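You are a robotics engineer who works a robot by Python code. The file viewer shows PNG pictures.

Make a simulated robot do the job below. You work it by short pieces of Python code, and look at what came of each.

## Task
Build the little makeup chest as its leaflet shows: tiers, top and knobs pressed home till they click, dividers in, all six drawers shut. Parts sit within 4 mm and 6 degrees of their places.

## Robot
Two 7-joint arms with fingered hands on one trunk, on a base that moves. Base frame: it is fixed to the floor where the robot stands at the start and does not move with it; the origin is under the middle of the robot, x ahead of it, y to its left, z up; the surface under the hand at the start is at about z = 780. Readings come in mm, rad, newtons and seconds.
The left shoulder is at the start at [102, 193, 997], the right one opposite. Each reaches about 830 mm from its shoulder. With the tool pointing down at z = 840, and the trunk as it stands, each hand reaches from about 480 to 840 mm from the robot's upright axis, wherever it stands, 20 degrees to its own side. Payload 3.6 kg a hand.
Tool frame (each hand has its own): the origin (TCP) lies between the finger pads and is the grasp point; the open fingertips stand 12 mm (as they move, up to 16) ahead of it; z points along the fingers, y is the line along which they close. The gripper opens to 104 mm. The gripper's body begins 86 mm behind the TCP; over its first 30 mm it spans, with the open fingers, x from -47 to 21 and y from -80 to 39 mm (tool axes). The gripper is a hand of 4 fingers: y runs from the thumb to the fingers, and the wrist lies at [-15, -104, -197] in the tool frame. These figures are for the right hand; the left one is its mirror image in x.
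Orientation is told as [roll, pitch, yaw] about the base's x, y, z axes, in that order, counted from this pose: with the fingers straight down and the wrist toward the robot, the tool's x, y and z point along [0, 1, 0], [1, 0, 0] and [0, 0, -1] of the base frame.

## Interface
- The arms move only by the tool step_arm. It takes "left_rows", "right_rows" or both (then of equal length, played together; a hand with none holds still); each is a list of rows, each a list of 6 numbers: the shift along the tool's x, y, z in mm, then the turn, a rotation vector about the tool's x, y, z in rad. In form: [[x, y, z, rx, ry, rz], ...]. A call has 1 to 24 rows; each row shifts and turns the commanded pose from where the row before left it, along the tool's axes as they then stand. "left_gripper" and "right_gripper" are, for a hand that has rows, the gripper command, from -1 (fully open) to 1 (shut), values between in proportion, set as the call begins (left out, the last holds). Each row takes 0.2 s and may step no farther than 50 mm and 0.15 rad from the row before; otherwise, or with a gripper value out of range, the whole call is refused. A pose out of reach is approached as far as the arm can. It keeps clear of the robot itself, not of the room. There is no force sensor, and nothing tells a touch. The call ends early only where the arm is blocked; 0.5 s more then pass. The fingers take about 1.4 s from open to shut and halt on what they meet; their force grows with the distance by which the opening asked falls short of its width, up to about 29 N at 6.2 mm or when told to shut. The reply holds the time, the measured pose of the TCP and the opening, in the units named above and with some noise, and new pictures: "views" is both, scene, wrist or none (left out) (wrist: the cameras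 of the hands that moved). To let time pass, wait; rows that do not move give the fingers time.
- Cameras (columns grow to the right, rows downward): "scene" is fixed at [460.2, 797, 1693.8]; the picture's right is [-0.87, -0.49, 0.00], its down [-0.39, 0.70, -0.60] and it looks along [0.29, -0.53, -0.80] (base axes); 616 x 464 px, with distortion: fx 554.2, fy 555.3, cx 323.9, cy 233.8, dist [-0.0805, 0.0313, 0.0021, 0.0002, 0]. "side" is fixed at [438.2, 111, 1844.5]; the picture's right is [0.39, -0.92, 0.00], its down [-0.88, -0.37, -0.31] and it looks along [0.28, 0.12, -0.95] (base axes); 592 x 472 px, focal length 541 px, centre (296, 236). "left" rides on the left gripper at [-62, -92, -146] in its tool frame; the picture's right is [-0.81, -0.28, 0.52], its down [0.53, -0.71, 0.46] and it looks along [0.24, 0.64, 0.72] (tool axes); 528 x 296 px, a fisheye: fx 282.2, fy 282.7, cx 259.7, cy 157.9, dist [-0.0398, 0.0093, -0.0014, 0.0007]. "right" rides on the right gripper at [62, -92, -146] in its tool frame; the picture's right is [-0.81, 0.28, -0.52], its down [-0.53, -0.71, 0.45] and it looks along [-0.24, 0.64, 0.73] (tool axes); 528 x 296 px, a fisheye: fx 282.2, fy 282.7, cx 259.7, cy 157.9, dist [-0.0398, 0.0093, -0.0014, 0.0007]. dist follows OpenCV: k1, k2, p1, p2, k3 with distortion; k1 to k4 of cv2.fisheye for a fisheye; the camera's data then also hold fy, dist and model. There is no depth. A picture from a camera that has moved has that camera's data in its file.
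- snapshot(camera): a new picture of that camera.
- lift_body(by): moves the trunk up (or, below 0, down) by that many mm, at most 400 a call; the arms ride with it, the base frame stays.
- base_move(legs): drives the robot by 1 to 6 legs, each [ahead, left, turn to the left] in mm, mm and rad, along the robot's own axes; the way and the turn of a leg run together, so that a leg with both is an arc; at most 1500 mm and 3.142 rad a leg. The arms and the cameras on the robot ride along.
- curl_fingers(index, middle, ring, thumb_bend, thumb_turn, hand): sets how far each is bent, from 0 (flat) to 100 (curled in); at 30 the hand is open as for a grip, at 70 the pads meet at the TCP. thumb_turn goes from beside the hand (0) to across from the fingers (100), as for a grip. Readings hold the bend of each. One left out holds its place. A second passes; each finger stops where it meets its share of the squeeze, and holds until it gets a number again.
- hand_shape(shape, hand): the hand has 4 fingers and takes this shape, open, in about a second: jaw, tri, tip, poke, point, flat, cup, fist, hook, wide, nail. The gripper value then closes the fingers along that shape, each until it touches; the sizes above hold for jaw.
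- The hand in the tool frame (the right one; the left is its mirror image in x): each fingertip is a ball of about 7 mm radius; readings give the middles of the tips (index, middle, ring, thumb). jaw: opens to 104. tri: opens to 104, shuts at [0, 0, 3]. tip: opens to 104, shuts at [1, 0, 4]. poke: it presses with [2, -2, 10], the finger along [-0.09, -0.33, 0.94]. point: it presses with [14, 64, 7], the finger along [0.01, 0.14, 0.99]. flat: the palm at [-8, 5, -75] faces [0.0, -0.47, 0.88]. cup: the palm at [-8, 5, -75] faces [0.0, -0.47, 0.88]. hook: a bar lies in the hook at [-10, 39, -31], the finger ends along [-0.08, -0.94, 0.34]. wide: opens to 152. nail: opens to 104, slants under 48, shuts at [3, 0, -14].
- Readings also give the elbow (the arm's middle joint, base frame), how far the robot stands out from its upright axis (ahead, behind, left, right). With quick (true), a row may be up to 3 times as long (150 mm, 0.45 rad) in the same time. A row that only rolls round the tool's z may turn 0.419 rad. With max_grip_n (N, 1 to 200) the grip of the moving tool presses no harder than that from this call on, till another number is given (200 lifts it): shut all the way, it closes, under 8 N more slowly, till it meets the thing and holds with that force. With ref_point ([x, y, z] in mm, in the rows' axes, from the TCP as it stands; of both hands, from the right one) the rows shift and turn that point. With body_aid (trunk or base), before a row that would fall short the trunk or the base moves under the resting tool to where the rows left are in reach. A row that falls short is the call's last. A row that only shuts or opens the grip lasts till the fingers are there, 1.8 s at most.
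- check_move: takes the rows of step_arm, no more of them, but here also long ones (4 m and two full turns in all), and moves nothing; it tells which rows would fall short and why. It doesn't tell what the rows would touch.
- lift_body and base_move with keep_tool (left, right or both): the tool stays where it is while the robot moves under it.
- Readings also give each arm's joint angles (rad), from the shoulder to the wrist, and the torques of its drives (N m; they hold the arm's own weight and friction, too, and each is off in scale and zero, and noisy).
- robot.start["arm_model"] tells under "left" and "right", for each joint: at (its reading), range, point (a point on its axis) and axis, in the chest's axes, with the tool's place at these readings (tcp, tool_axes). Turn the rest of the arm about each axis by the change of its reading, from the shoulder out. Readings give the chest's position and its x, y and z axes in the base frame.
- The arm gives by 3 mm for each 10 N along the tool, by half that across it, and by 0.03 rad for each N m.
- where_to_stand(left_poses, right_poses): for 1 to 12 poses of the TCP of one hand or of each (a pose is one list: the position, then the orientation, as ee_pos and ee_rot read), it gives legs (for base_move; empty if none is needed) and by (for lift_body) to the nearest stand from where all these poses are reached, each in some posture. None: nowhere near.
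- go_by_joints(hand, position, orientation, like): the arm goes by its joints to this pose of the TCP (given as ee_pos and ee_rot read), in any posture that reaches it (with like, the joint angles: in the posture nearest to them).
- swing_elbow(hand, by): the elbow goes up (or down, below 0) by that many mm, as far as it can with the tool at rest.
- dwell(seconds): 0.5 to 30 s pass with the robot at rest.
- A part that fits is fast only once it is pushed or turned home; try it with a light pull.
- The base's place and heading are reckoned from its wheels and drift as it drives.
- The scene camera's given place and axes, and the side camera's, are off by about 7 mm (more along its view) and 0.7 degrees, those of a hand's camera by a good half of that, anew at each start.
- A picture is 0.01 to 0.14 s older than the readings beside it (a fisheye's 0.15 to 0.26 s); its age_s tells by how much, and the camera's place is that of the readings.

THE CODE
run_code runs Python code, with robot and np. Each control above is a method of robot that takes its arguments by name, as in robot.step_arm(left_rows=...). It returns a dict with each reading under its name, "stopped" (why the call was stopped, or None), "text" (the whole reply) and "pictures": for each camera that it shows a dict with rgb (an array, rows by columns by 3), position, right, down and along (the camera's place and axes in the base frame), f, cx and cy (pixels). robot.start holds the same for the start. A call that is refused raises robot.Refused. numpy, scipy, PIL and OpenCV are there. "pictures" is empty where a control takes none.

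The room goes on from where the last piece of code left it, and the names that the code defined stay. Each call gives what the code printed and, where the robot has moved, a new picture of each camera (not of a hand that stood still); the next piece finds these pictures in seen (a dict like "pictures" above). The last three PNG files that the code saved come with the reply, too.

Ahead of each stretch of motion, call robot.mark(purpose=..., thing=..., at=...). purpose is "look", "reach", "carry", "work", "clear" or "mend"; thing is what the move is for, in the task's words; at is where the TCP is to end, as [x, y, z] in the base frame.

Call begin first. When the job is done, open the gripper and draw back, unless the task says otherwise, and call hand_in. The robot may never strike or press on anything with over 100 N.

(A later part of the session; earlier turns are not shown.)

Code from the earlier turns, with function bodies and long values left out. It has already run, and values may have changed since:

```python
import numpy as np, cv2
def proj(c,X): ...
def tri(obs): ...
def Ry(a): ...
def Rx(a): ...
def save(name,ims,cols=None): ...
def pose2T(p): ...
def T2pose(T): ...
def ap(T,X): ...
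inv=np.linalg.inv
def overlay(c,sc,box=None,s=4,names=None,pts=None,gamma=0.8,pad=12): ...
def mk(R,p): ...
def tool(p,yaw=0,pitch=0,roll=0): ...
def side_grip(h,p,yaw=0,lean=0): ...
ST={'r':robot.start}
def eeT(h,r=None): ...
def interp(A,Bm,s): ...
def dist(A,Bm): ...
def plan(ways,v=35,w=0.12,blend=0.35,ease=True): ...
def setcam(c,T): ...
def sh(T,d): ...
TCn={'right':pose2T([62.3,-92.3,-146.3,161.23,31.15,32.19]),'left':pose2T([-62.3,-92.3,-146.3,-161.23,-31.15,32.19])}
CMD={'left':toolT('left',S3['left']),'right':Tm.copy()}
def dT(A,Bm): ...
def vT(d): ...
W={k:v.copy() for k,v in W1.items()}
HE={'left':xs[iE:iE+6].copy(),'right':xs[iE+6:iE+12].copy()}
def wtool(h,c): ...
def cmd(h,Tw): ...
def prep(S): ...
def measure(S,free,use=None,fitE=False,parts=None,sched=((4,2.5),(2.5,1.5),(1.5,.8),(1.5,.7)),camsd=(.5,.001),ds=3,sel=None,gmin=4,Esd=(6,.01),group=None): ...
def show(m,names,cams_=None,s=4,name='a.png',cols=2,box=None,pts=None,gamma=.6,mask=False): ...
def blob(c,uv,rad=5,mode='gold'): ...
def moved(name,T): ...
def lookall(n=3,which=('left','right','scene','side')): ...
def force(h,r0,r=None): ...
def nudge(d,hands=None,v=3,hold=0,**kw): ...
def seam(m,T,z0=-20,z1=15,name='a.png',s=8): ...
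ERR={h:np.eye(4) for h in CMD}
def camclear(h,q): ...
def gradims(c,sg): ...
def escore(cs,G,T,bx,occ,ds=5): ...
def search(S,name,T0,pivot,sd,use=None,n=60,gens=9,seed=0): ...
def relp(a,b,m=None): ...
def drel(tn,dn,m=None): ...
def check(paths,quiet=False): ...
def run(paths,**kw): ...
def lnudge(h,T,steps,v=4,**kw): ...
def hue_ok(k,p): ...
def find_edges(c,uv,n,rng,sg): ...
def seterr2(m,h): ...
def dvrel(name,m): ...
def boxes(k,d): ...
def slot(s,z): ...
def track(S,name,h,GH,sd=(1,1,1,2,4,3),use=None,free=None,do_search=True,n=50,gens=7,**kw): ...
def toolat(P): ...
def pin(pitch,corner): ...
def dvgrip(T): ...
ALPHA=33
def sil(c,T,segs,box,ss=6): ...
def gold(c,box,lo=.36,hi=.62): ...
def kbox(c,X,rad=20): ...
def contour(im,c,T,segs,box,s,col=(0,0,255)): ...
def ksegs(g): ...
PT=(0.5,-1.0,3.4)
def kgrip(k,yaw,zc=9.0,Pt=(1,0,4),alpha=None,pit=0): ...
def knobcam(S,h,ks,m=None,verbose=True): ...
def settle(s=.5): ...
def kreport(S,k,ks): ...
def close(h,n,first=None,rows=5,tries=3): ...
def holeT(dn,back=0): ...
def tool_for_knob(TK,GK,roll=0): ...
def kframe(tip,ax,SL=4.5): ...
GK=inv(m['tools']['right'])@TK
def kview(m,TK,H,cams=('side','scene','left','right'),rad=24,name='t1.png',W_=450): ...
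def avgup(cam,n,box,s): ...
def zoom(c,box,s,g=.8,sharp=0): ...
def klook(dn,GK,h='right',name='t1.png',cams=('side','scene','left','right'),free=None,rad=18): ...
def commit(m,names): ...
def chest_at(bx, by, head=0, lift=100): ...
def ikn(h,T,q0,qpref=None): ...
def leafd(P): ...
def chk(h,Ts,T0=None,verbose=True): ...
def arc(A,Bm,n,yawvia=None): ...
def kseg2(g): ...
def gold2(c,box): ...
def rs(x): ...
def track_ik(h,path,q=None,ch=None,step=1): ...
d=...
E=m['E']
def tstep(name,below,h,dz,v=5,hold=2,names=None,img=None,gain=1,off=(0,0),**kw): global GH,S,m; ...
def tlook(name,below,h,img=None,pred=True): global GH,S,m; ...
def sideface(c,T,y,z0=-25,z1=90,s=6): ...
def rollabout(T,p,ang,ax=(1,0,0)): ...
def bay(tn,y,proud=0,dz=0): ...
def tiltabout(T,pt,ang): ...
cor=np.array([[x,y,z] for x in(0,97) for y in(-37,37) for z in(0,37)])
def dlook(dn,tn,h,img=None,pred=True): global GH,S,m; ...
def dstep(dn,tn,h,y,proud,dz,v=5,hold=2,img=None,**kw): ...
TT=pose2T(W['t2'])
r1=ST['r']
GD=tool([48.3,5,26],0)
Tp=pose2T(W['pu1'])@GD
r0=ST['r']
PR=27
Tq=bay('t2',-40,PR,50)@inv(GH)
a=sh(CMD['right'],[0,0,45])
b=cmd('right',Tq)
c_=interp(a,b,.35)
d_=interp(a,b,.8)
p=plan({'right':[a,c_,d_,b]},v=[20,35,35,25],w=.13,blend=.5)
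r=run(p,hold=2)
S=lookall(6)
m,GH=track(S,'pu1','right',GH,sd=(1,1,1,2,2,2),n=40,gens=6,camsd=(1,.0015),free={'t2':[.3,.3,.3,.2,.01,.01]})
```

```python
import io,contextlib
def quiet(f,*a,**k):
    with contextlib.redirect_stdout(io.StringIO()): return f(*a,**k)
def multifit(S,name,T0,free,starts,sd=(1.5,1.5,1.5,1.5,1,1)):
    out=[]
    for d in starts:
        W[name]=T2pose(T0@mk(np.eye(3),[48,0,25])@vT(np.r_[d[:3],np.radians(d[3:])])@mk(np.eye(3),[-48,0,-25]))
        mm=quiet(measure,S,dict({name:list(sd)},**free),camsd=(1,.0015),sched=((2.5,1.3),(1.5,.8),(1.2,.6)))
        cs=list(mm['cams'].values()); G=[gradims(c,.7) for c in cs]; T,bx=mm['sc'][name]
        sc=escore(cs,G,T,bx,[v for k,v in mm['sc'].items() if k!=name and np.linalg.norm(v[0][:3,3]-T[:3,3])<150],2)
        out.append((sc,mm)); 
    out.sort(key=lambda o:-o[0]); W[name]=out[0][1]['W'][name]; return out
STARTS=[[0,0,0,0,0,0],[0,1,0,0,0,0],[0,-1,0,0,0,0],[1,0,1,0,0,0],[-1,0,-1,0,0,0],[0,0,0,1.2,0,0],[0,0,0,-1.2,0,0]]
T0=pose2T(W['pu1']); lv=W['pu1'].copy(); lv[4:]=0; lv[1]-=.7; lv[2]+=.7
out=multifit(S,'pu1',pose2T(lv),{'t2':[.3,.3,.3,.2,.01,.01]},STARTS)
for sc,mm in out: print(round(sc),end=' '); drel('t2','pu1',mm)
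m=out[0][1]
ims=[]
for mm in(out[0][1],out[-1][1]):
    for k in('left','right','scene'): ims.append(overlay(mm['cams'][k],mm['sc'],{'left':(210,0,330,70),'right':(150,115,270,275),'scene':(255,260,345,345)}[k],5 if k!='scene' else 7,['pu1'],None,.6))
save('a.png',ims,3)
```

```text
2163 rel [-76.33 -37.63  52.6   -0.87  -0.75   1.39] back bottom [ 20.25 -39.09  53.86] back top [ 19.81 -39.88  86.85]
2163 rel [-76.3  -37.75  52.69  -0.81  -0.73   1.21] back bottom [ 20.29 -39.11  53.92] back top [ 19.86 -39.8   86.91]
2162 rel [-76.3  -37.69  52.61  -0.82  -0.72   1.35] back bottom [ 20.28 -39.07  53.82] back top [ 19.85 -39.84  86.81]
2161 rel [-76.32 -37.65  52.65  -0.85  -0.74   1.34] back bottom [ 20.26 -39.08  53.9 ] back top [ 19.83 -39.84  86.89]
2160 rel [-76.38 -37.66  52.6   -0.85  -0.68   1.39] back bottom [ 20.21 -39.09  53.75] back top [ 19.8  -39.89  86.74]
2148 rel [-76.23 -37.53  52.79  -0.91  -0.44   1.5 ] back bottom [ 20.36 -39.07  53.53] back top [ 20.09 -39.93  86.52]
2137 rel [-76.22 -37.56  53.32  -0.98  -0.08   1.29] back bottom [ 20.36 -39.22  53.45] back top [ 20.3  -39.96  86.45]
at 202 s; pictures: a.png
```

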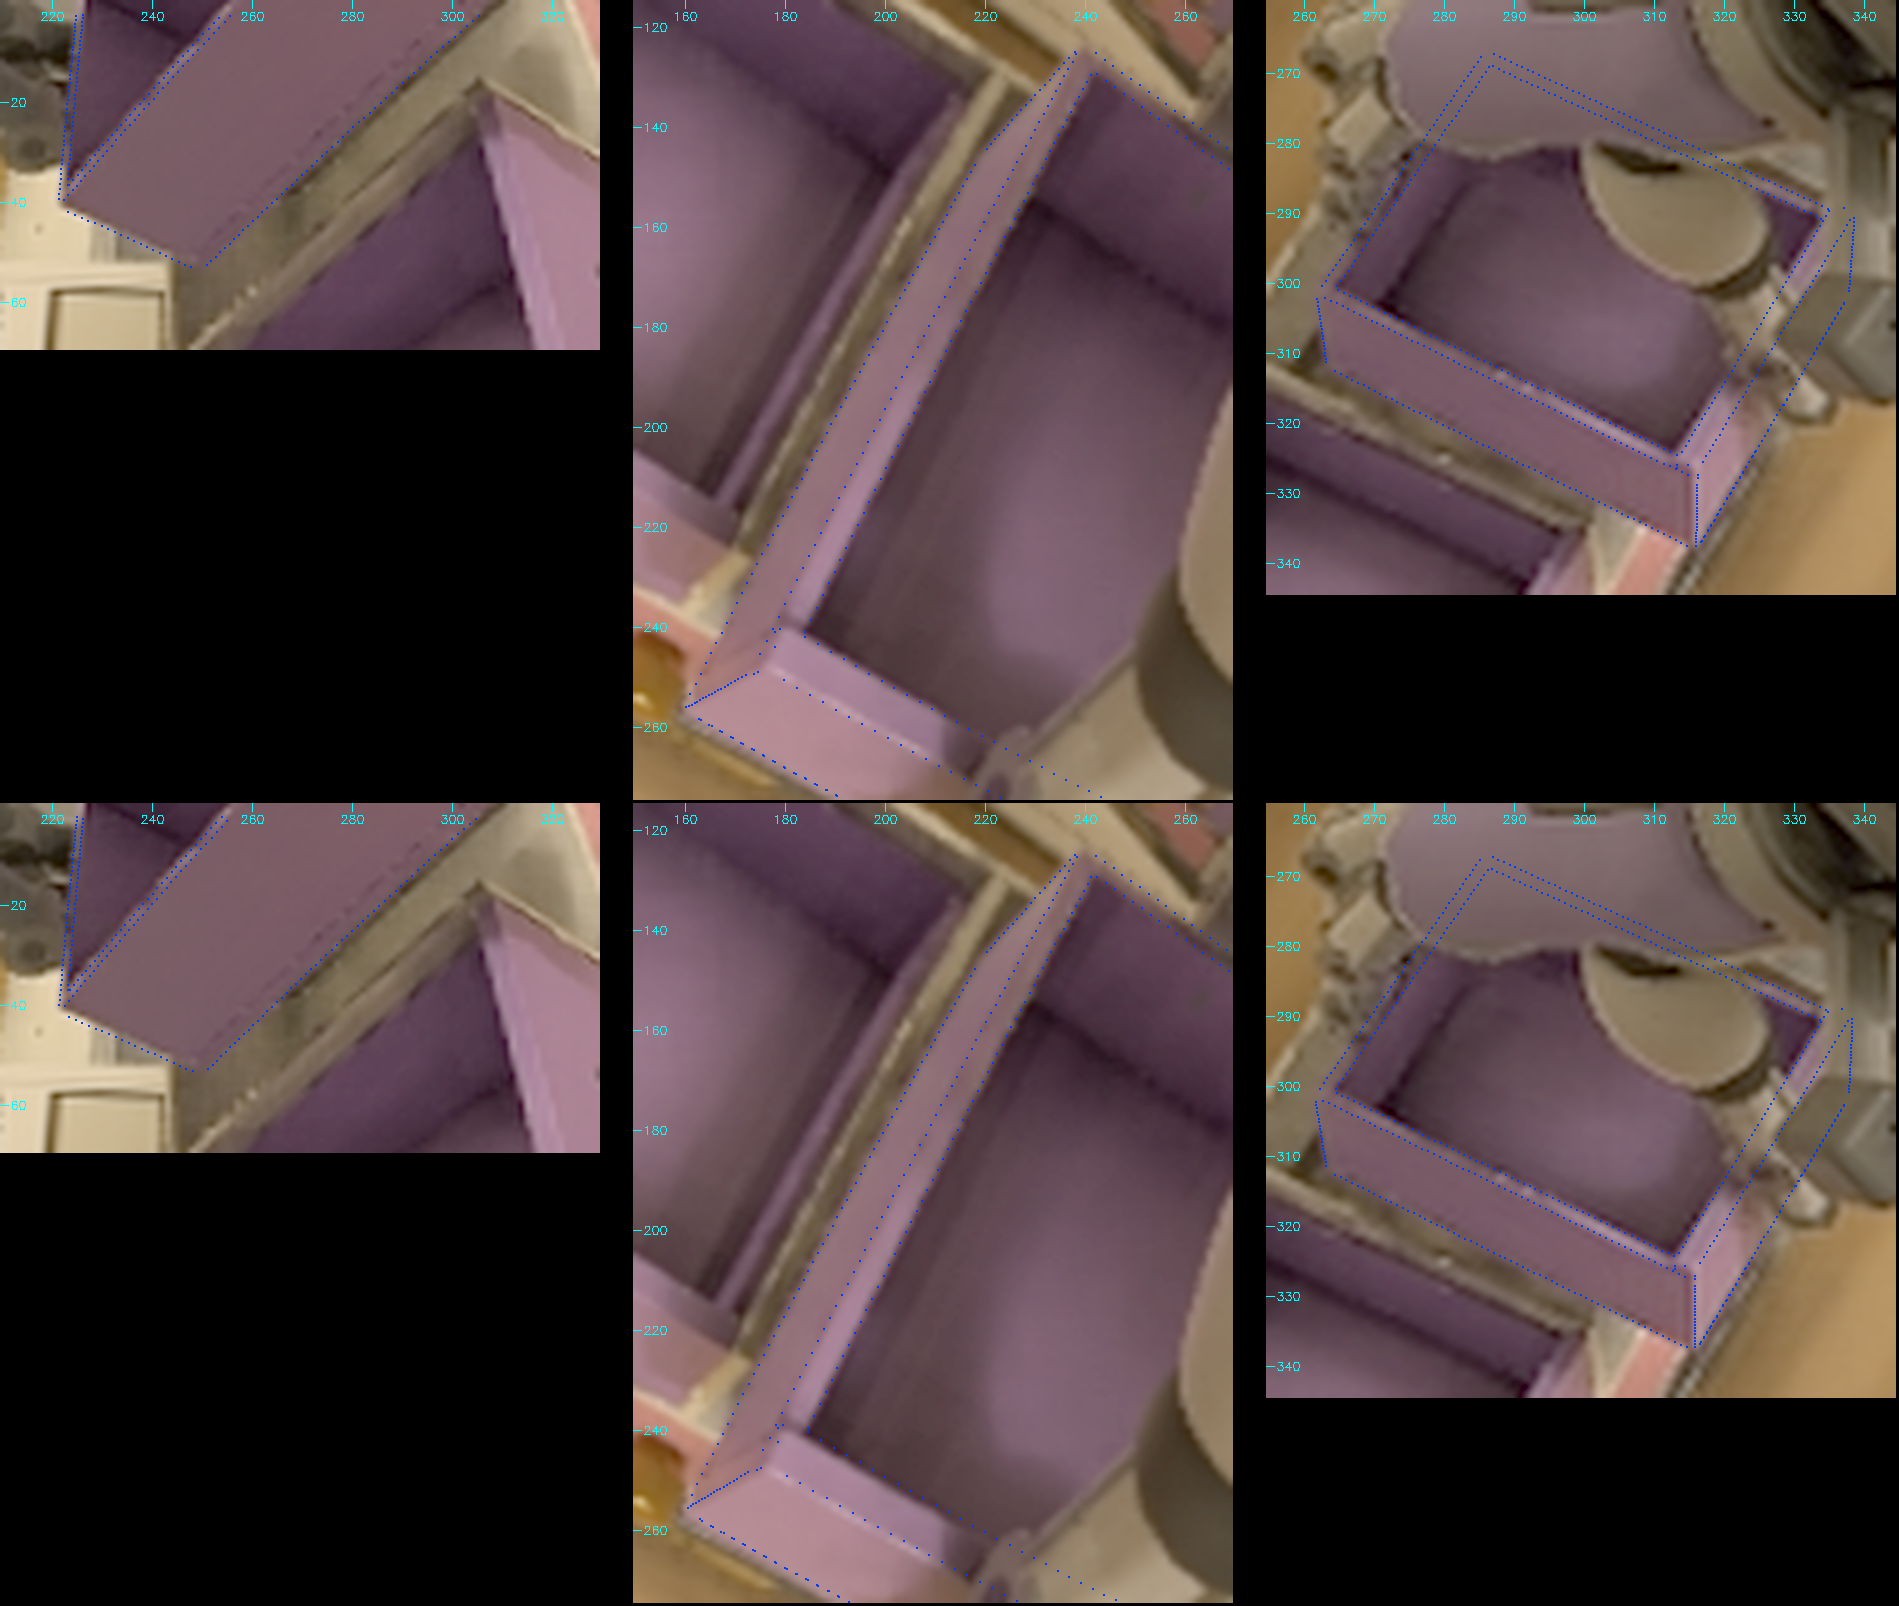

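```python
GH=inv(m['tools']['right'])@pose2T(W['pu1'])
def dlook(dn,tn,h,img=None,pred=True,starts=STARTS[:3]+STARTS[5:]):
    global GH,m,S
    S=lookall(6); T0=wtool(h,S[h])@GH if pred else pose2T(W[dn])
    out=multifit(S,dn,T0,{tn:[.3,.3,.3,.2,.01,.01]},starts); m=out[0][1]
    for sc,mm in out[:3]: print(round(sc),end=' '); drel(tn,dn,mm)
    G_=inv(m['tools'][h])@pose2T(W[dn]); d=dT(GH,G_); print('slip',d[:3],np.degrees(d[3:])); GH=G_
    if img: show(m,[dn,tn],s=3,name=img,cols=2)
dstep('pu1','t2','right',-40.2,PR,43.3); r0=ST['r']
```

```text
t202.5 right pos [716.5 427.7 916. ] err [0.08 1.58 0.49] [ 0.11  0.23 -0.25] gap 92.2 q [2.43, 0.37, -1.85, 1.78, 1.16, -1.25, 1.47] elb [530.0, 141.6, 1171.9]
2139 rel [-76.67 -39.28  45.62   0.08  -0.18   0.54] back bottom [ 19.93 -39.14  45.93] back top [ 19.83 -39.45  78.93]
2132 rel [-76.66 -39.38  45.64   0.13  -0.16   0.47] back bottom [ 19.94 -39.16  45.92] back top [ 19.84 -39.43  78.92]
2122 rel [-76.51 -39.69  45.75   0.15  -0.31  -0.01] back bottom [ 20.09 -39.44  46.26] back top [ 19.92 -39.44  79.26]
slip [ 0.29  0.46 -0.63] [ 0.4  -0.32 -0.09]
at 203 s; pictures: scene, right, side
```

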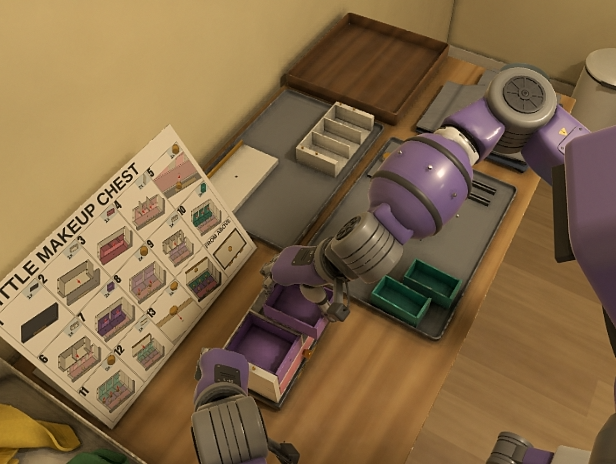

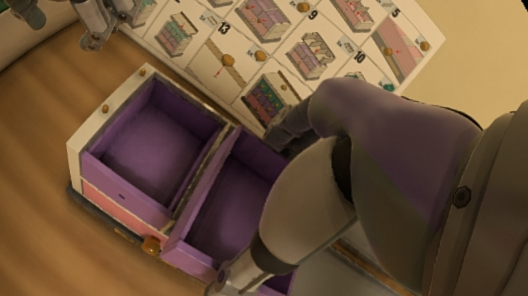

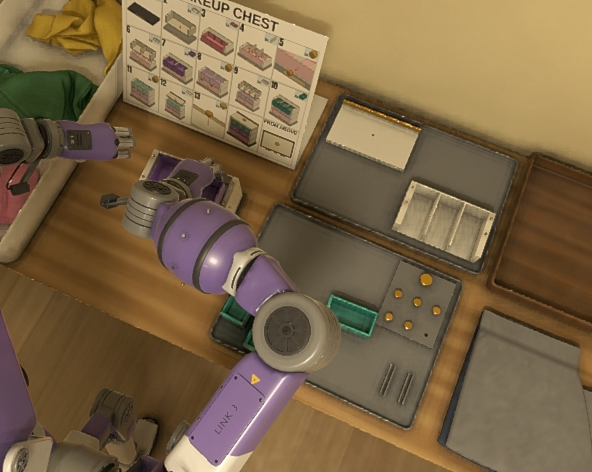

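```python
r=lnudge('right',TT,[[-.3,-.8,-1.5],[-.5,-.8,-7.5]],v=2.5,hold=1); f=force('right',r0); print(f)
assert f[2]>-4.5 and eeT('right')[2,3]-CMD['right'][2,3]<3
r=lnudge('right',TT,[[-.5,0.3,-31],[-.5,0.3,-35]],v=[8,4],hold=2); print(force('right',r0))
dlook('pu1','t2','right',img='t2.png',starts=STARTS[:3])
```

```text
t203.7 right pos [715.7 426.7 908.2] err [-0.26  1.41  0.19] [ 0.11  0.23 -0.25] gap 94.1 q [2.43, 0.37, -1.88, 1.78, 1.15, -1.23, 1.48] elb [530.0, 141.6, 1171.9]
[-0.29 -0.19  0.03]
t205.2 right pos [716.2 425.7 873. ] err [ 0.75  0.13 -0.01] [ 0.06  0.12 -0.13] gap 91.9 q [2.36, 0.36, -1.9, 1.79, 1.06, -1.21, 1.52] elb [536.4, 141.8, 1152.6]
[-0.63 -0.75 -0.92]
1335 rel [-75.81 -44.57   2.01   0.19  -0.94   0.19] back bottom [ 20.78 -44.24   3.59] back top [ 20.24 -44.35  36.59]
1177 rel [-75.87 -44.39   2.01   0.14  -0.92   0.33] back bottom [ 20.72 -44.17   3.56] back top [ 20.19 -44.36  36.56]
1160 rel [-76.07 -44.46   2.98   0.28  -0.96   0.24] back bottom [ 20.51 -43.99   4.61] back top [ 19.96 -44.13  37.6 ]
slip [ 0.55 -0.47 -1.22] [-0.36 -0.56  0.03]
at 205 s; pictures: scene, right, side, t2.png
```

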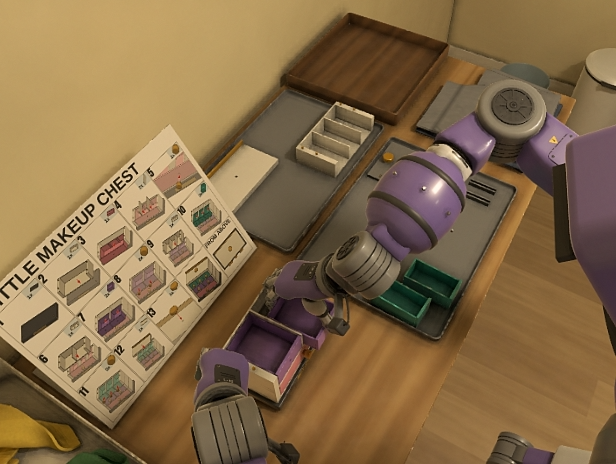

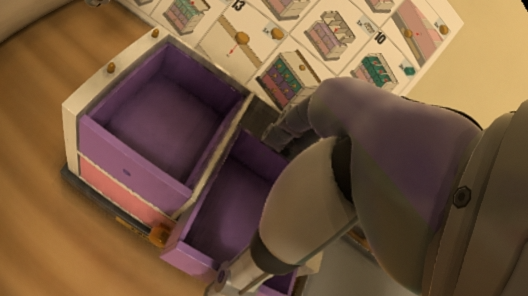

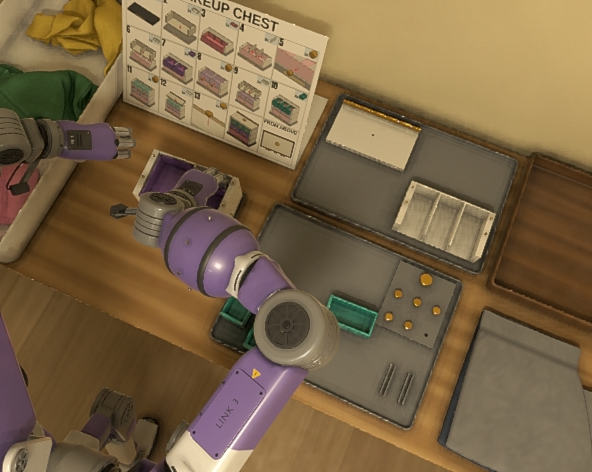

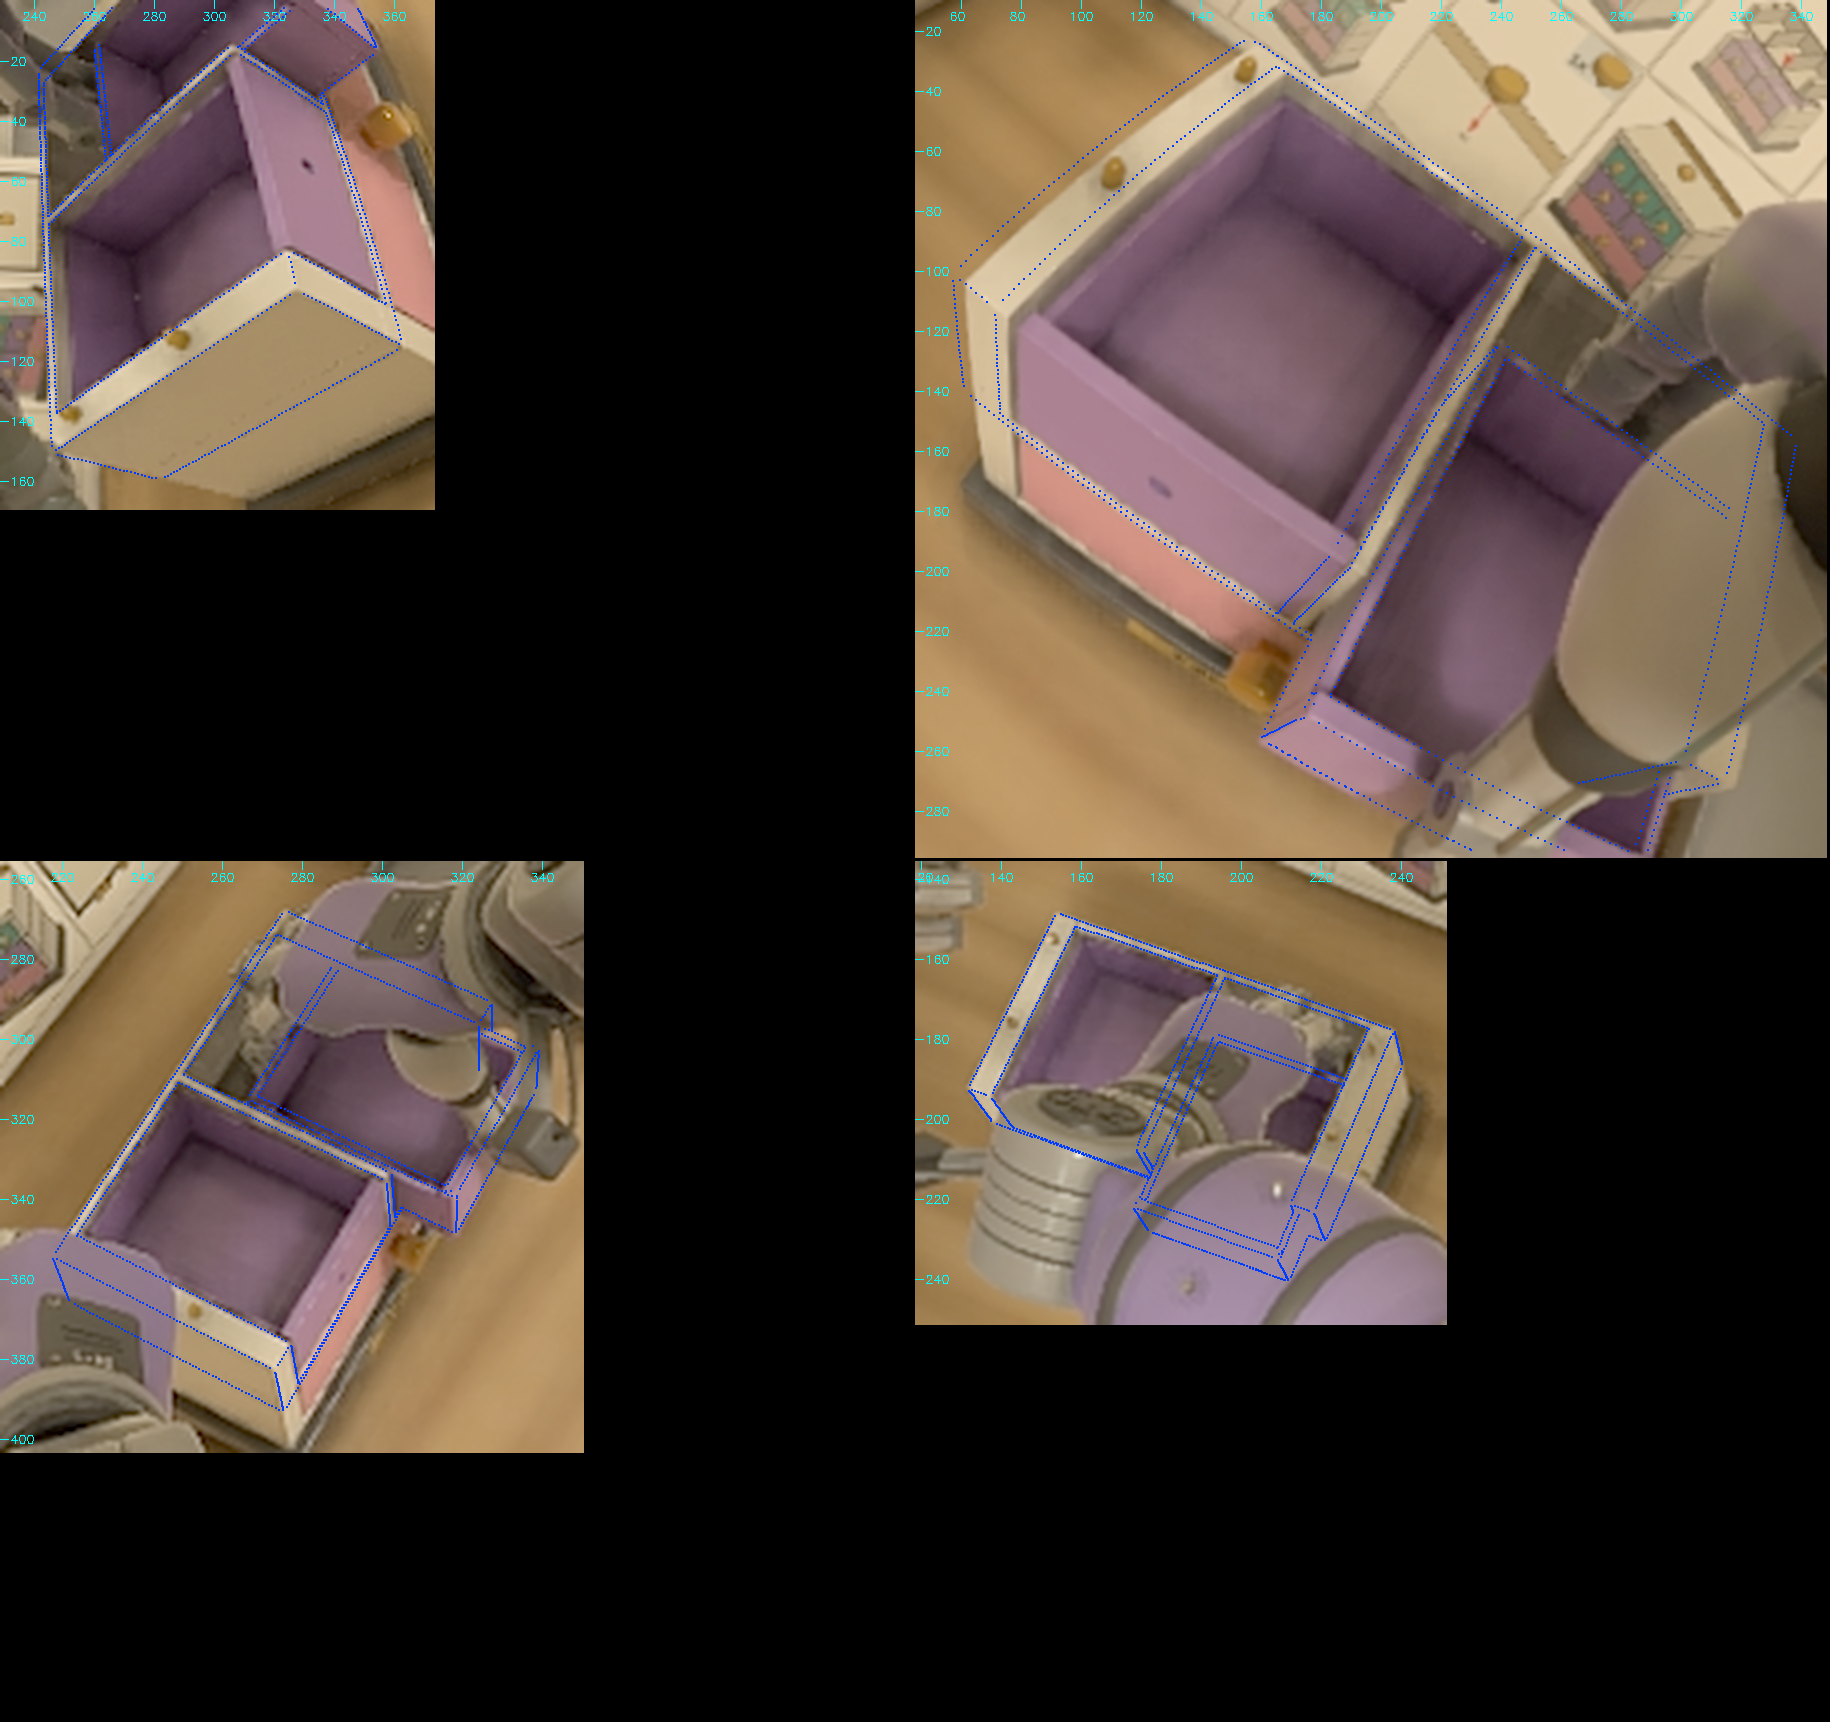

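```python
r=run({'right':[sh(CMD['right'],[-1.2,0,0])]*3},grip={'right':-1},max_grip_n=200); print(r['right_fingertips'],force('right',r0))
assert r['right_fingertips'][3][1]<-57 and r['right_fingertips'][1][1]>56
robot.mark(purpose='work',thing='push the second purple drawer shut with the thumb',at=list(sh(CMD['right'],[30,0,20])[:3,3]))
Tt=sh(tiltabout(CMD['right'],[0,-59.4,2],-15),[0,0,2])
r=run(plan({'right':[Tt]},v=10,w=.06),hold=1); print(force('right',r0))
S=lookall(6); W['pu1']=T2pose(bay('t2',-40.5,27)); m=measure(S,{'pu1':[2,1,.3,1,.3,.3],'t2':[.3,.3,.3,.2,.01,.01]},camsd=(1.5,.002)); Tr=drel('t2','pu1',m); W['pu1']=m['W']['pu1']
P=ap(inv(pose2T(m['W']['t2']))@m['tools']['right'],ST['r']['right_fingertips']); print(P)
assert P[:3,2].min()>54 and 22<P[3,2]<33 and abs(Tr[2,3]-3.5)<1.5
d=-55.5-P[3,0]; r1=ST['r']
r=lnudge('right',TT,[[d-5,-2,0],[d,-2,0]],v=[9,3],hold=2); print(force('right',r1))
S=lookall(6); W['pu1']=T2pose(bay('t2',-40.5,0)); m=measure(S,{'pu1':[2,1,.3,1,.3,.3],'t2':[.3,.3,.3,.2,.01,.01]},camsd=(1.5,.002)); drel('t2','pu1',m); W['pu1']=m['W']['pu1']
print(ap(inv(pose2T(m['W']['t2']))@m['tools']['right'],ST['r']['right_fingertips'])); show(m,['pu1','pu2','t2'],s=3,name='t1.png',cols=2)
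```

```text
t206.3 right pos [714.3 426.3 873.7] err [0.05 0.73 0.69] [-0.13  0.39 -0.13] gap 95.1 q [2.37, 0.36, -1.9, 1.79, 1.07, -1.21, 1.52] elb [536.4, 141.8, 1152.6]
[[6.5, 57.5, 2.7], [-11.0, 58.4, 3.9], [-28.1, 59.4, 0.2], [0.9, -60.0, 0.8]] [-0.57 -0.08 -0.38]
t208.5 right pos [711.3 427.3 889.3] err [-0.67  1.53 -1.05] [-0.13  0.09  0.02] gap 94.7 q [2.41, 0.38, -1.97, 2.0, 0.75, -1.3, 1.8] elb [530.3, 136.3, 1159.0]
[-0.91 -1.5   0.71]
n 5946 med 0.195
pu1 [665.14 416.96 846.45   2.22  -0.22   0.07] d [-1.2  -0.48  0.18 -0.11 -0.23  0.07] sd [0.35 0.36 0.26 0.3  0.21 0.27]
t2 [742.11 460.98 842.75   2.35   0.     0.  ] d [ 0.48 -0.06 -0.13  0.02  0.   -0.  ] sd [0.1  0.09 0.14 0.07 0.01 0.01]
cams {'left': [0.24, 0.31, -1.03, 0.02, 0.04, -0.02], 'right': [-0.29, 0.67, 0.14, 0.03, -0.07, 0.0], 'scene': [0.12, -0.15, 0.23, 0.0, 0.0, -0.01], 'side': [0.1, -0.07, 0.13, -0.0, -0.0, 0.0]} E [-0.  0.  0.]
rel [-78.7  -40.83   3.71  -0.13  -0.23   0.07] back bottom [ 17.9  -41.05   4.09] back top [ 17.76 -41.09  37.09]
[[ 24.42 -27.71  59.43]
 [ 25.78 -45.02  58.35]
 [ 25.14 -61.94  62.44]
 [-91.25 -36.65  33.02]]
Traceback (most recent call last):
  File "code140", line 8, in <module>
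    assert P[:3,2].min()>54 and 22<P[3,2]<33 and abs(Tr[2,3]-3.5)<1.5
           ^^^^^^^^^^^^^^^^^^^^^^^^^^^^^^^^^^^^^^^^^^^^^^^^^^^^^^^^^^
AssertionError
at 220 s; pictures: scene, right, side
```

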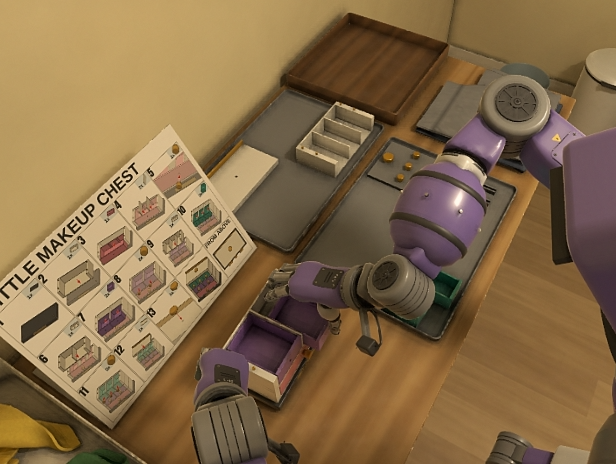

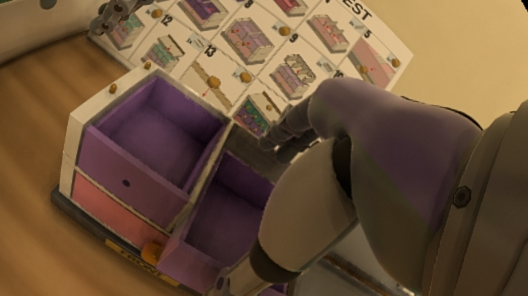

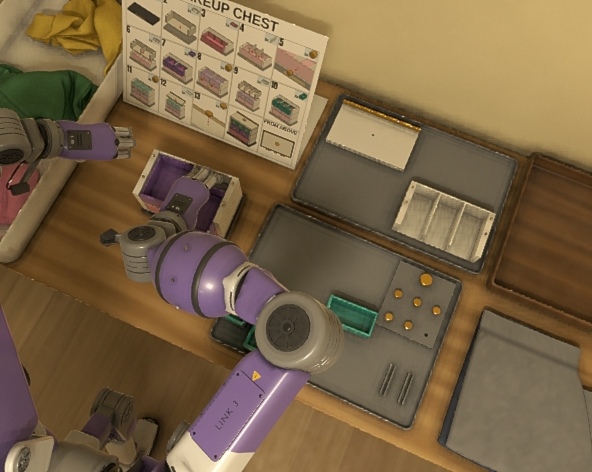

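```python
d=-55.3-P[3,0]; r1=ST['r']
r=lnudge('right',TT,[[6,-1,-2.5],[d-5,-2,-2.5],[d,-2,-2.5]],v=[7,9,3],hold=2); print(force('right',r1))
```

```text
t224.8 right pos [748.5 426.7 888.9] err [0.53 1.27 1.05] [-0.2   0.25  0.12] gap 101.3 q [2.37, 0.36, -1.96, 1.85, 0.75, -1.21, 1.71] elb [534.8, 145.2, 1150.7]
[ 2.47 -0.23  1.03]
at 225 s; pictures: scene, right, side
```

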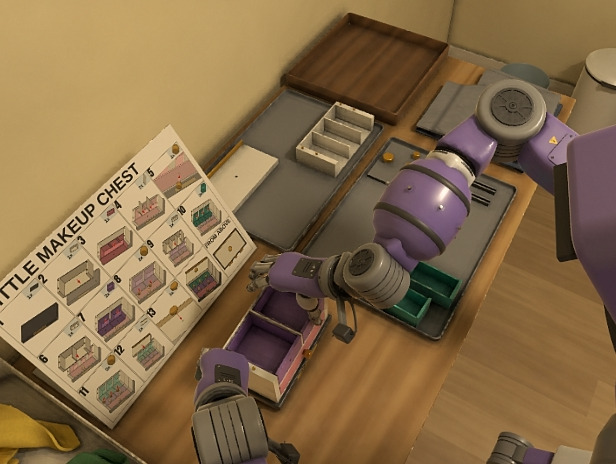

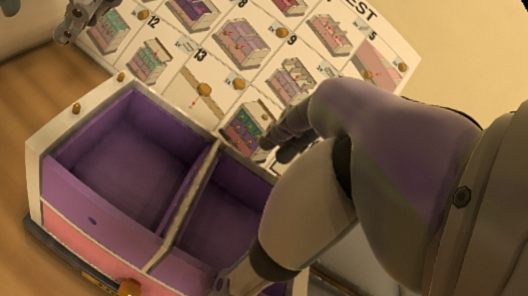

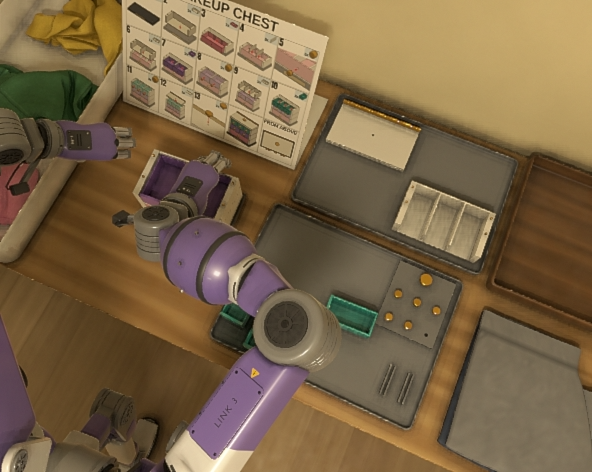

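```python
S=lookall(6); W['pu1']=T2pose(bay('t2',-40.5,0)); m=measure(S,{'pu1':[2,1,.3,1,.3,.3],'pu2':[1,1,.3,1,.3,.3],'t2':[.3,.3,.3,.2,.01,.01]},camsd=(1.5,.002)); drel('t2','pu1',m); drel('t2','pu2',m); commit(m,['pu1','pu2'])
print(ap(inv(pose2T(m['W']['t2']))@m['tools']['right'],ST['r']['right_fingertips'])); show(m,['pu1','pu2','t2'],s=3,name='t1.png',cols=2)
```

```text
n 6309 med 0.206
pu1 [694.69 417.72 846.38   2.39  -0.22  -0.01] d [ 1.37 -0.81  0.1   0.05 -0.22 -0.01] sd [0.33 0.36 0.27 0.32 0.22 0.28]
pu2 [691.13 497.18 846.8    2.73  -0.52   0.11] d [-0.33  0.09  0.18 -0.05 -0.07  0.07] sd [0.18 0.19 0.22 0.17 0.15 0.24]
t2 [742.02 461.04 842.79   2.41   0.     0.  ] d [ 0.39  0.   -0.08  0.07  0.    0.  ] sd [0.1  0.1  0.17 0.07 0.01 0.01]
cams {'left': [0.37, 0.21, -1.08, 0.02, 0.03, 0.03], 'right': [-0.91, -0.94, 0.32, -0.0, -0.05, 0.01], 'scene': [0.11, -0.12, 0.18, 0.0, -0.0, -0.01], 'side': [0.08, -0.08, 0.09, 0.0, -0.0, 0.01]} E [-0.  0. -0.]
rel [-49.11 -41.29   3.58  -0.02  -0.22  -0.01] back bottom [ 47.49 -41.32   3.95] back top [ 47.36 -41.31  36.95]
rel [-49.33  38.24   4.     0.32  -0.52   0.1 ] back bottom [47.26 38.78  4.88] back top [46.96 38.72 37.87]
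[[ 60.9  -30.39  56.63]
 [ 62.26 -47.7   55.55]
 [ 61.64 -64.62  59.64]
 [-56.93 -39.46  29.38]]
at 225 s; pictures: t1.png
```

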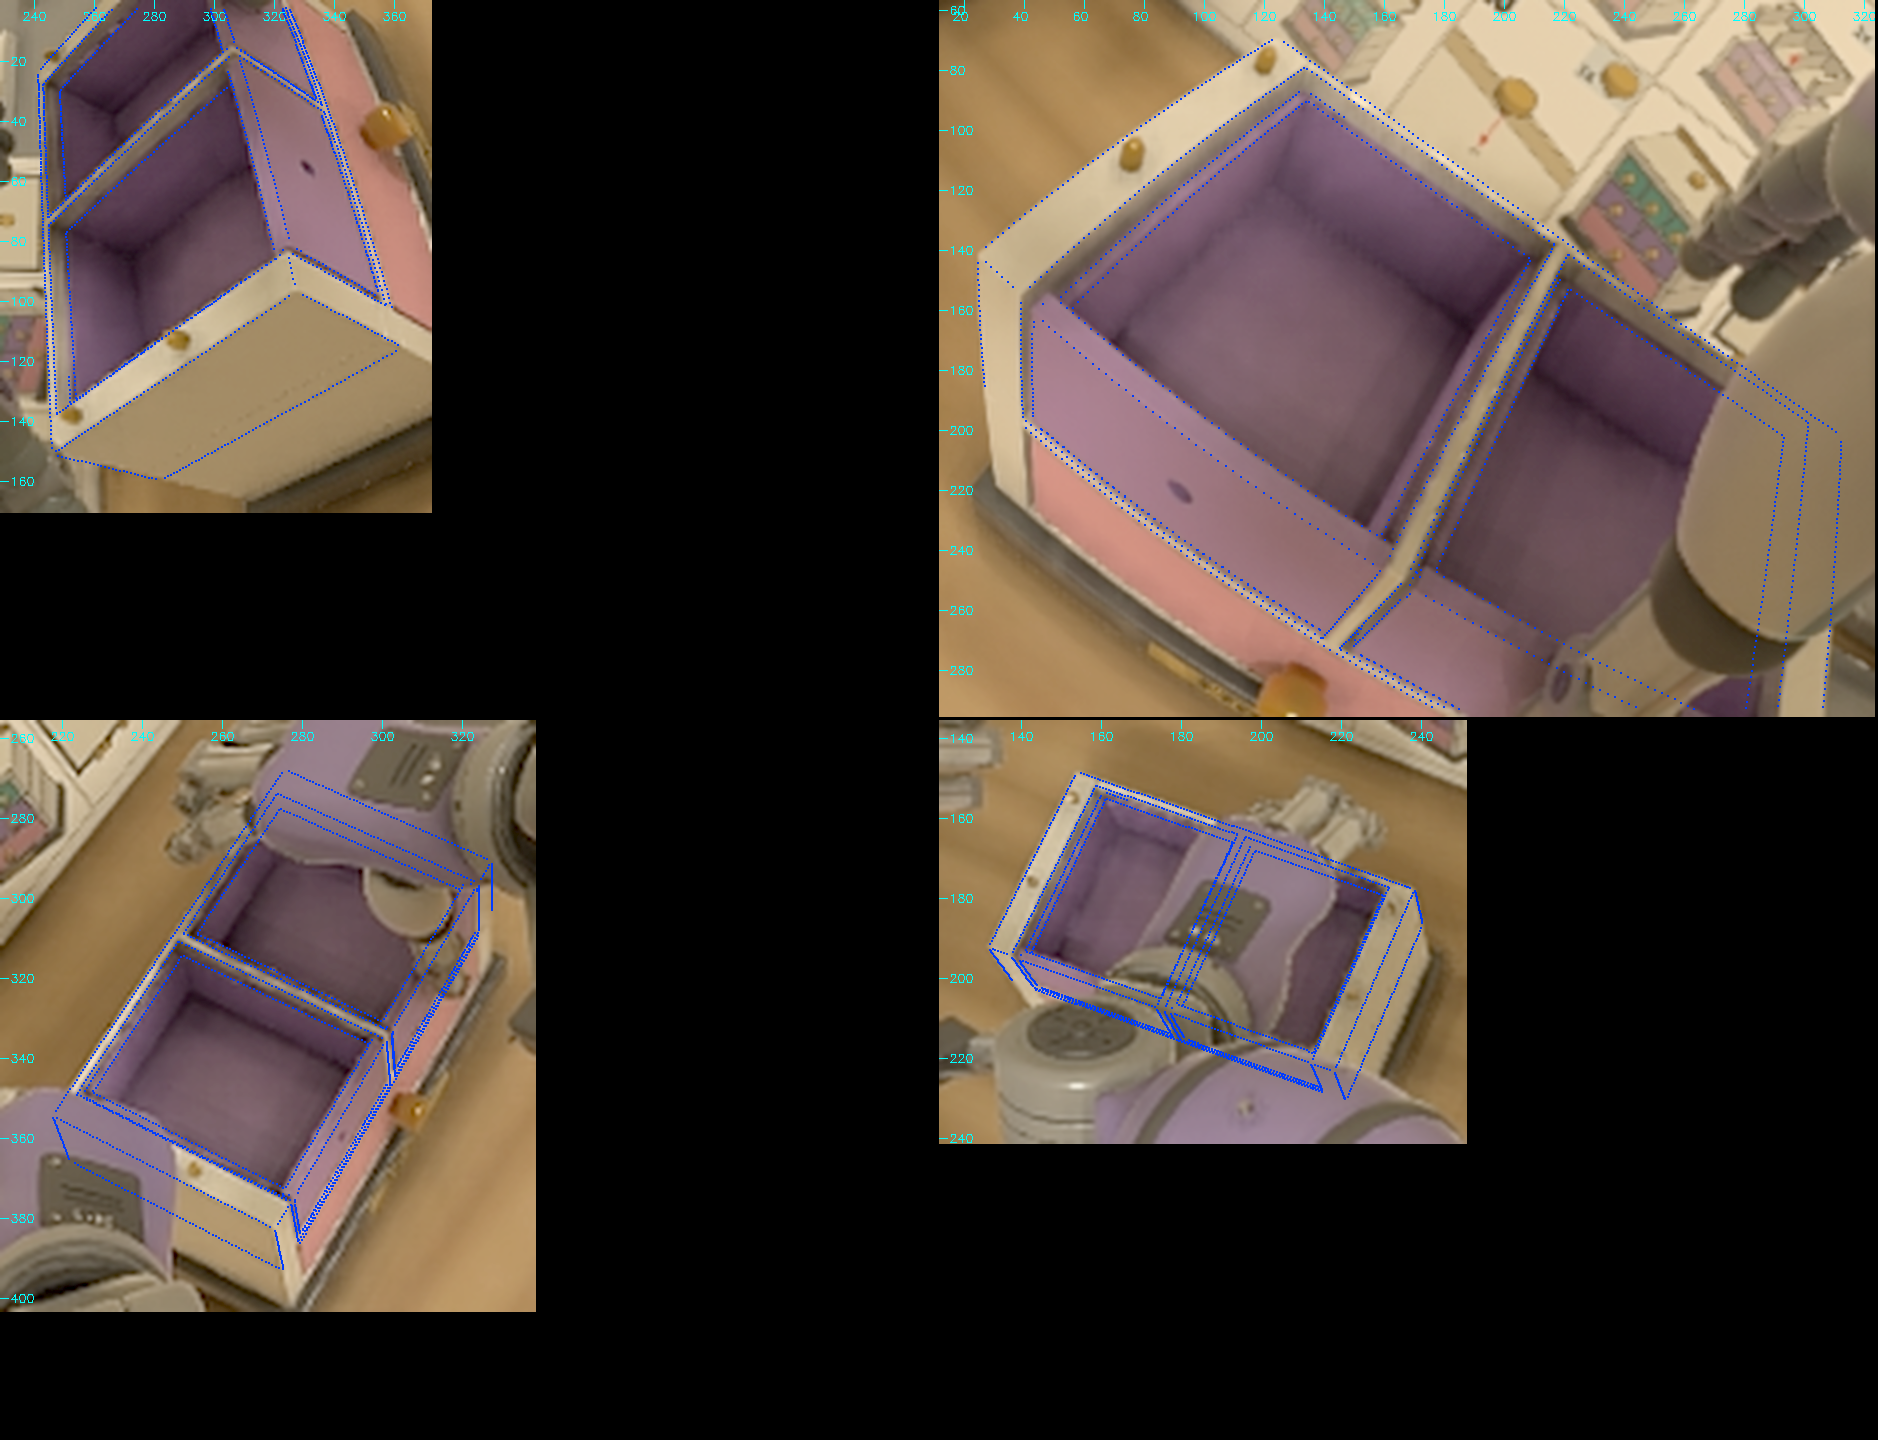

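```python
C=m['cams']; T2_=pose2T(m['W']['t2'])
uL=blob(C['left'],(331,55.3),4,'dark'); uR=blob(C['right'],(92,220.5),6,'dark')
X,e=tri([(C['left'],uL),(C['right'],uR)]); print('hole in drawer',ap(inv(pose2T(W['pu2'])),X),'in tier',ap(inv(T2_),X),e)
seterr2(m,'right'); seterr2(m,'left')
def lpose(p,yaw,lean,roll):
    T=side_grip('left',p,yaw,lean); return mk(Rx(np.radians(roll))@T[:3,:3],p)
cL=C['left']; holes=[holeT('pu2')[:3,3],holeT('pu1')[:3,3]]
for p_,yw,ln,rl in(((742,615,910),25,25,0),((742,610,905),25,25,-12),((735,605,900),20,20,-15),((745,605,895),15,15,-20),((745,600,890),25,15,-20),((745,600,890),10,25,-20)):
    T=lpose(p_,yw,ln,rl); c=setcam(cL,T@TCn['left']@vT(HE['left']))
    print(p_,yw,ln,rl,'cam',c['position'].round(),proj(c,holes).round().tolist(),np.linalg.norm(holes-c['position'],axis=1).round(),track_ik('left',[cmd('left',T)])[0][1:],ap(T,ST['r']['left_fingertips']).min(0).round())
print(PT,ALPHA)
```

```text
hole in drawer [-0.24 -0.   18.8 ] in tier [-49.74  38.21  22.8 ] [ 0.11 -0.05  0.04 -0.07]
(742, 615, 910) 25 25 0 cam [ 589.  651. 1018.] [[331.0, 57.0], [314.0, 3.0]] [240. 298.] (np.float64(0.0), [416.0, 847.0, 998.0], 85) [733. 592. 904.]
(742, 610, 905) 25 25 -12 cam [ 589.  668. 1003.] [[348.0, 80.0], [340.0, 30.0]] [242. 305.] (np.float64(0.0), [396.0, 856.0, 986.0], 88) [733. 586. 898.]
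(735, 605, 900) 20 20 -15 cam [ 595.  687. 1001.] [[335.0, 98.0], [329.0, 53.0]] [252. 317.] (np.float64(0.0), [398.0, 854.0, 983.0], 85) [728. 580. 891.]
(745, 605, 895) 15 15 -20 cam [621. 712. 992.] [[339.0, 106.0], [331.0, 70.0]] [259. 329.] (np.float64(0.001), [413.0, 840.0, 977.0], 77) [740. 580. 884.]
(745, 600, 890) 25 15 -20 cam [611. 686. 995.] [[353.0, 107.0], [351.0, 62.0]] [243. 310.] (np.float64(0.0), [405.0, 844.0, 974.0], 85) [735. 576. 879.]
(745, 600, 890) 10 25 -20 cam [607. 707. 966.] [[327.0, 93.0], [318.0, 58.0]] [248. 319.] (np.float64(0.001), [393.0, 851.0, 971.0], 84) [742. 575. 879.]
(0.5, -1.0, 3.4) 33
at 225 s; pictures: none, as the robot has not moved
```

```python
HZ=18.8
for k in('pu1','pu2'):
    T=inv(T2_)@pose2T(W[k]); W[k]=T2pose(T2_@mk(np.eye(3),[-49.5,T[1,3],3.9]))
W['t2']=m['W']['t2']
def kpath(a,b,H):
    "waypoints from above the holder (a) to before the hole (b)"
    c1=interp(a,b,.3); c1[:3,3]=[a[0,3]*.6+620*.4,a[1,3]*.7+b[1,3]*.3,b[2,3]+25]
    c2=interp(a,b,.75); c2[:3,3]=[615,a[1,3]*.25+b[1,3]*.75,b[2,3]+22]
    c3=sh(b,[-22,-4,4])
    return [c1,c2,c3,b]
for k,dn in(('k5','pu2'),('k4','pu1')):
    Tk=kgrip(k,0,11.3,PT,pit=2); a=sh(Tk,[0,0,45]); b=tool_for_knob(holeT(dn,12),GK)
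    Ts=[sh(m['tools']['right'],[-14,-6,38]),interp(sh(m['tools']['right'],[0,0,60]),a,.5),a,Tk,a]+kpath(a,b,None)+[tool_for_knob(holeT(dn,-7),GK)]
    chk('right',[cmd('right',T) for T in Ts]); print(np.degrees(dist(a,b)[1]))
    for o in track_ik('right',[cmd('right',T) for T in Ts]): print(o)
```

```text
OK
123.9205332488429
([2.45, 0.41, -1.93, 1.93, 0.82, -1.25, 1.69], np.float64(0.0), [524.0, 128.0, 1175.0], 23)
([2.52, 1.21, -2.1, 2.03, 1.08, -0.68, 1.15], np.float64(0.001), [369.0, -55.0, 1131.0], 61)
([2.4, 1.42, -2.18, 1.26, 2.55, -0.82, -0.44], np.float64(0.0), [312.0, -77.0, 1099.0], 92)
([2.25, 1.36, -2.19, 1.2, 2.74, -0.75, -0.62], np.float64(0.0), [329.0, -73.0, 1089.0], 92)
([2.42, 1.41, -2.21, 1.26, 2.56, -0.81, -0.44], np.float64(0.0), [313.0, -77.0, 1100.0], 92)
([2.6, 1.56, -2.19, 2.0, 1.81, -0.52, -0.17], np.float64(0.0), [271.0, -85.0, 1094.0], 92)
([2.3, 1.0, -2.03, 2.46, 0.25, -0.69, 0.71], np.float64(0.0), [428.0, -21.0, 1113.0], 74)
([2.27, 0.48, -2.06, 2.21, 0.11, -0.78, 0.53], np.float64(0.0), [526.0, 109.0, 1120.0], 79)
([2.27, 0.46, -2.06, 2.12, 0.11, -0.71, 0.52], np.float64(0.0), [528.0, 114.0, 1119.0], 79)
([2.27, 0.45, -2.06, 2.05, 0.13, -0.65, 0.52], np.float64(0.0), [529.0, 116.0, 1121.0], 79)
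OK
123.9205332488429
([2.45, 0.41, -1.93, 1.93, 0.82, -1.25, 1.69], np.float64(0.0), [524.0, 128.0, 1175.0], 23)
([2.49, 1.16, -2.07, 2.05, 1.03, -0.71, 1.24], np.float64(0.0), [381.0, -49.0, 1133.0], 56)
([2.42, 1.44, -2.17, 1.43, 2.42, -0.72, -0.28], np.float64(0.0), [304.0, -79.0, 1098.0], 93)
([2.28, 1.39, -2.19, 1.37, 2.6, -0.63, -0.47], np.float64(0.001), [320.0, -75.0, 1091.0], 93)
([2.45, 1.44, -2.21, 1.43, 2.42, -0.71, -0.28], np.float64(0.0), [304.0, -79.0, 1099.0], 93)
([2.59, 1.55, -2.18, 2.01, 1.79, -0.51, -0.14], np.float64(0.001), [273.0, -84.0, 1095.0], 91)
([2.35, 1.2, -2.09, 2.46, 0.34, -0.52, 0.53], np.float64(0.0), [374.0, -54.0, 1110.0], 79)
([2.28, 0.77, -2.1, 2.3, 0.06, -0.62, 0.41], np.float64(0.0), [479.0, 29.0, 1115.0], 80)
([2.28, 0.74, -2.09, 2.21, 0.07, -0.56, 0.42], np.float64(0.0), [485.0, 37.0, 1114.0], 80)
([2.28, 0.72, -2.09, 2.14, 0.09, -0.51, 0.42], np.float64(0.0), [489.0, 42.0, 1117.0], 80)
at 225 s; pictures: scene, side
```

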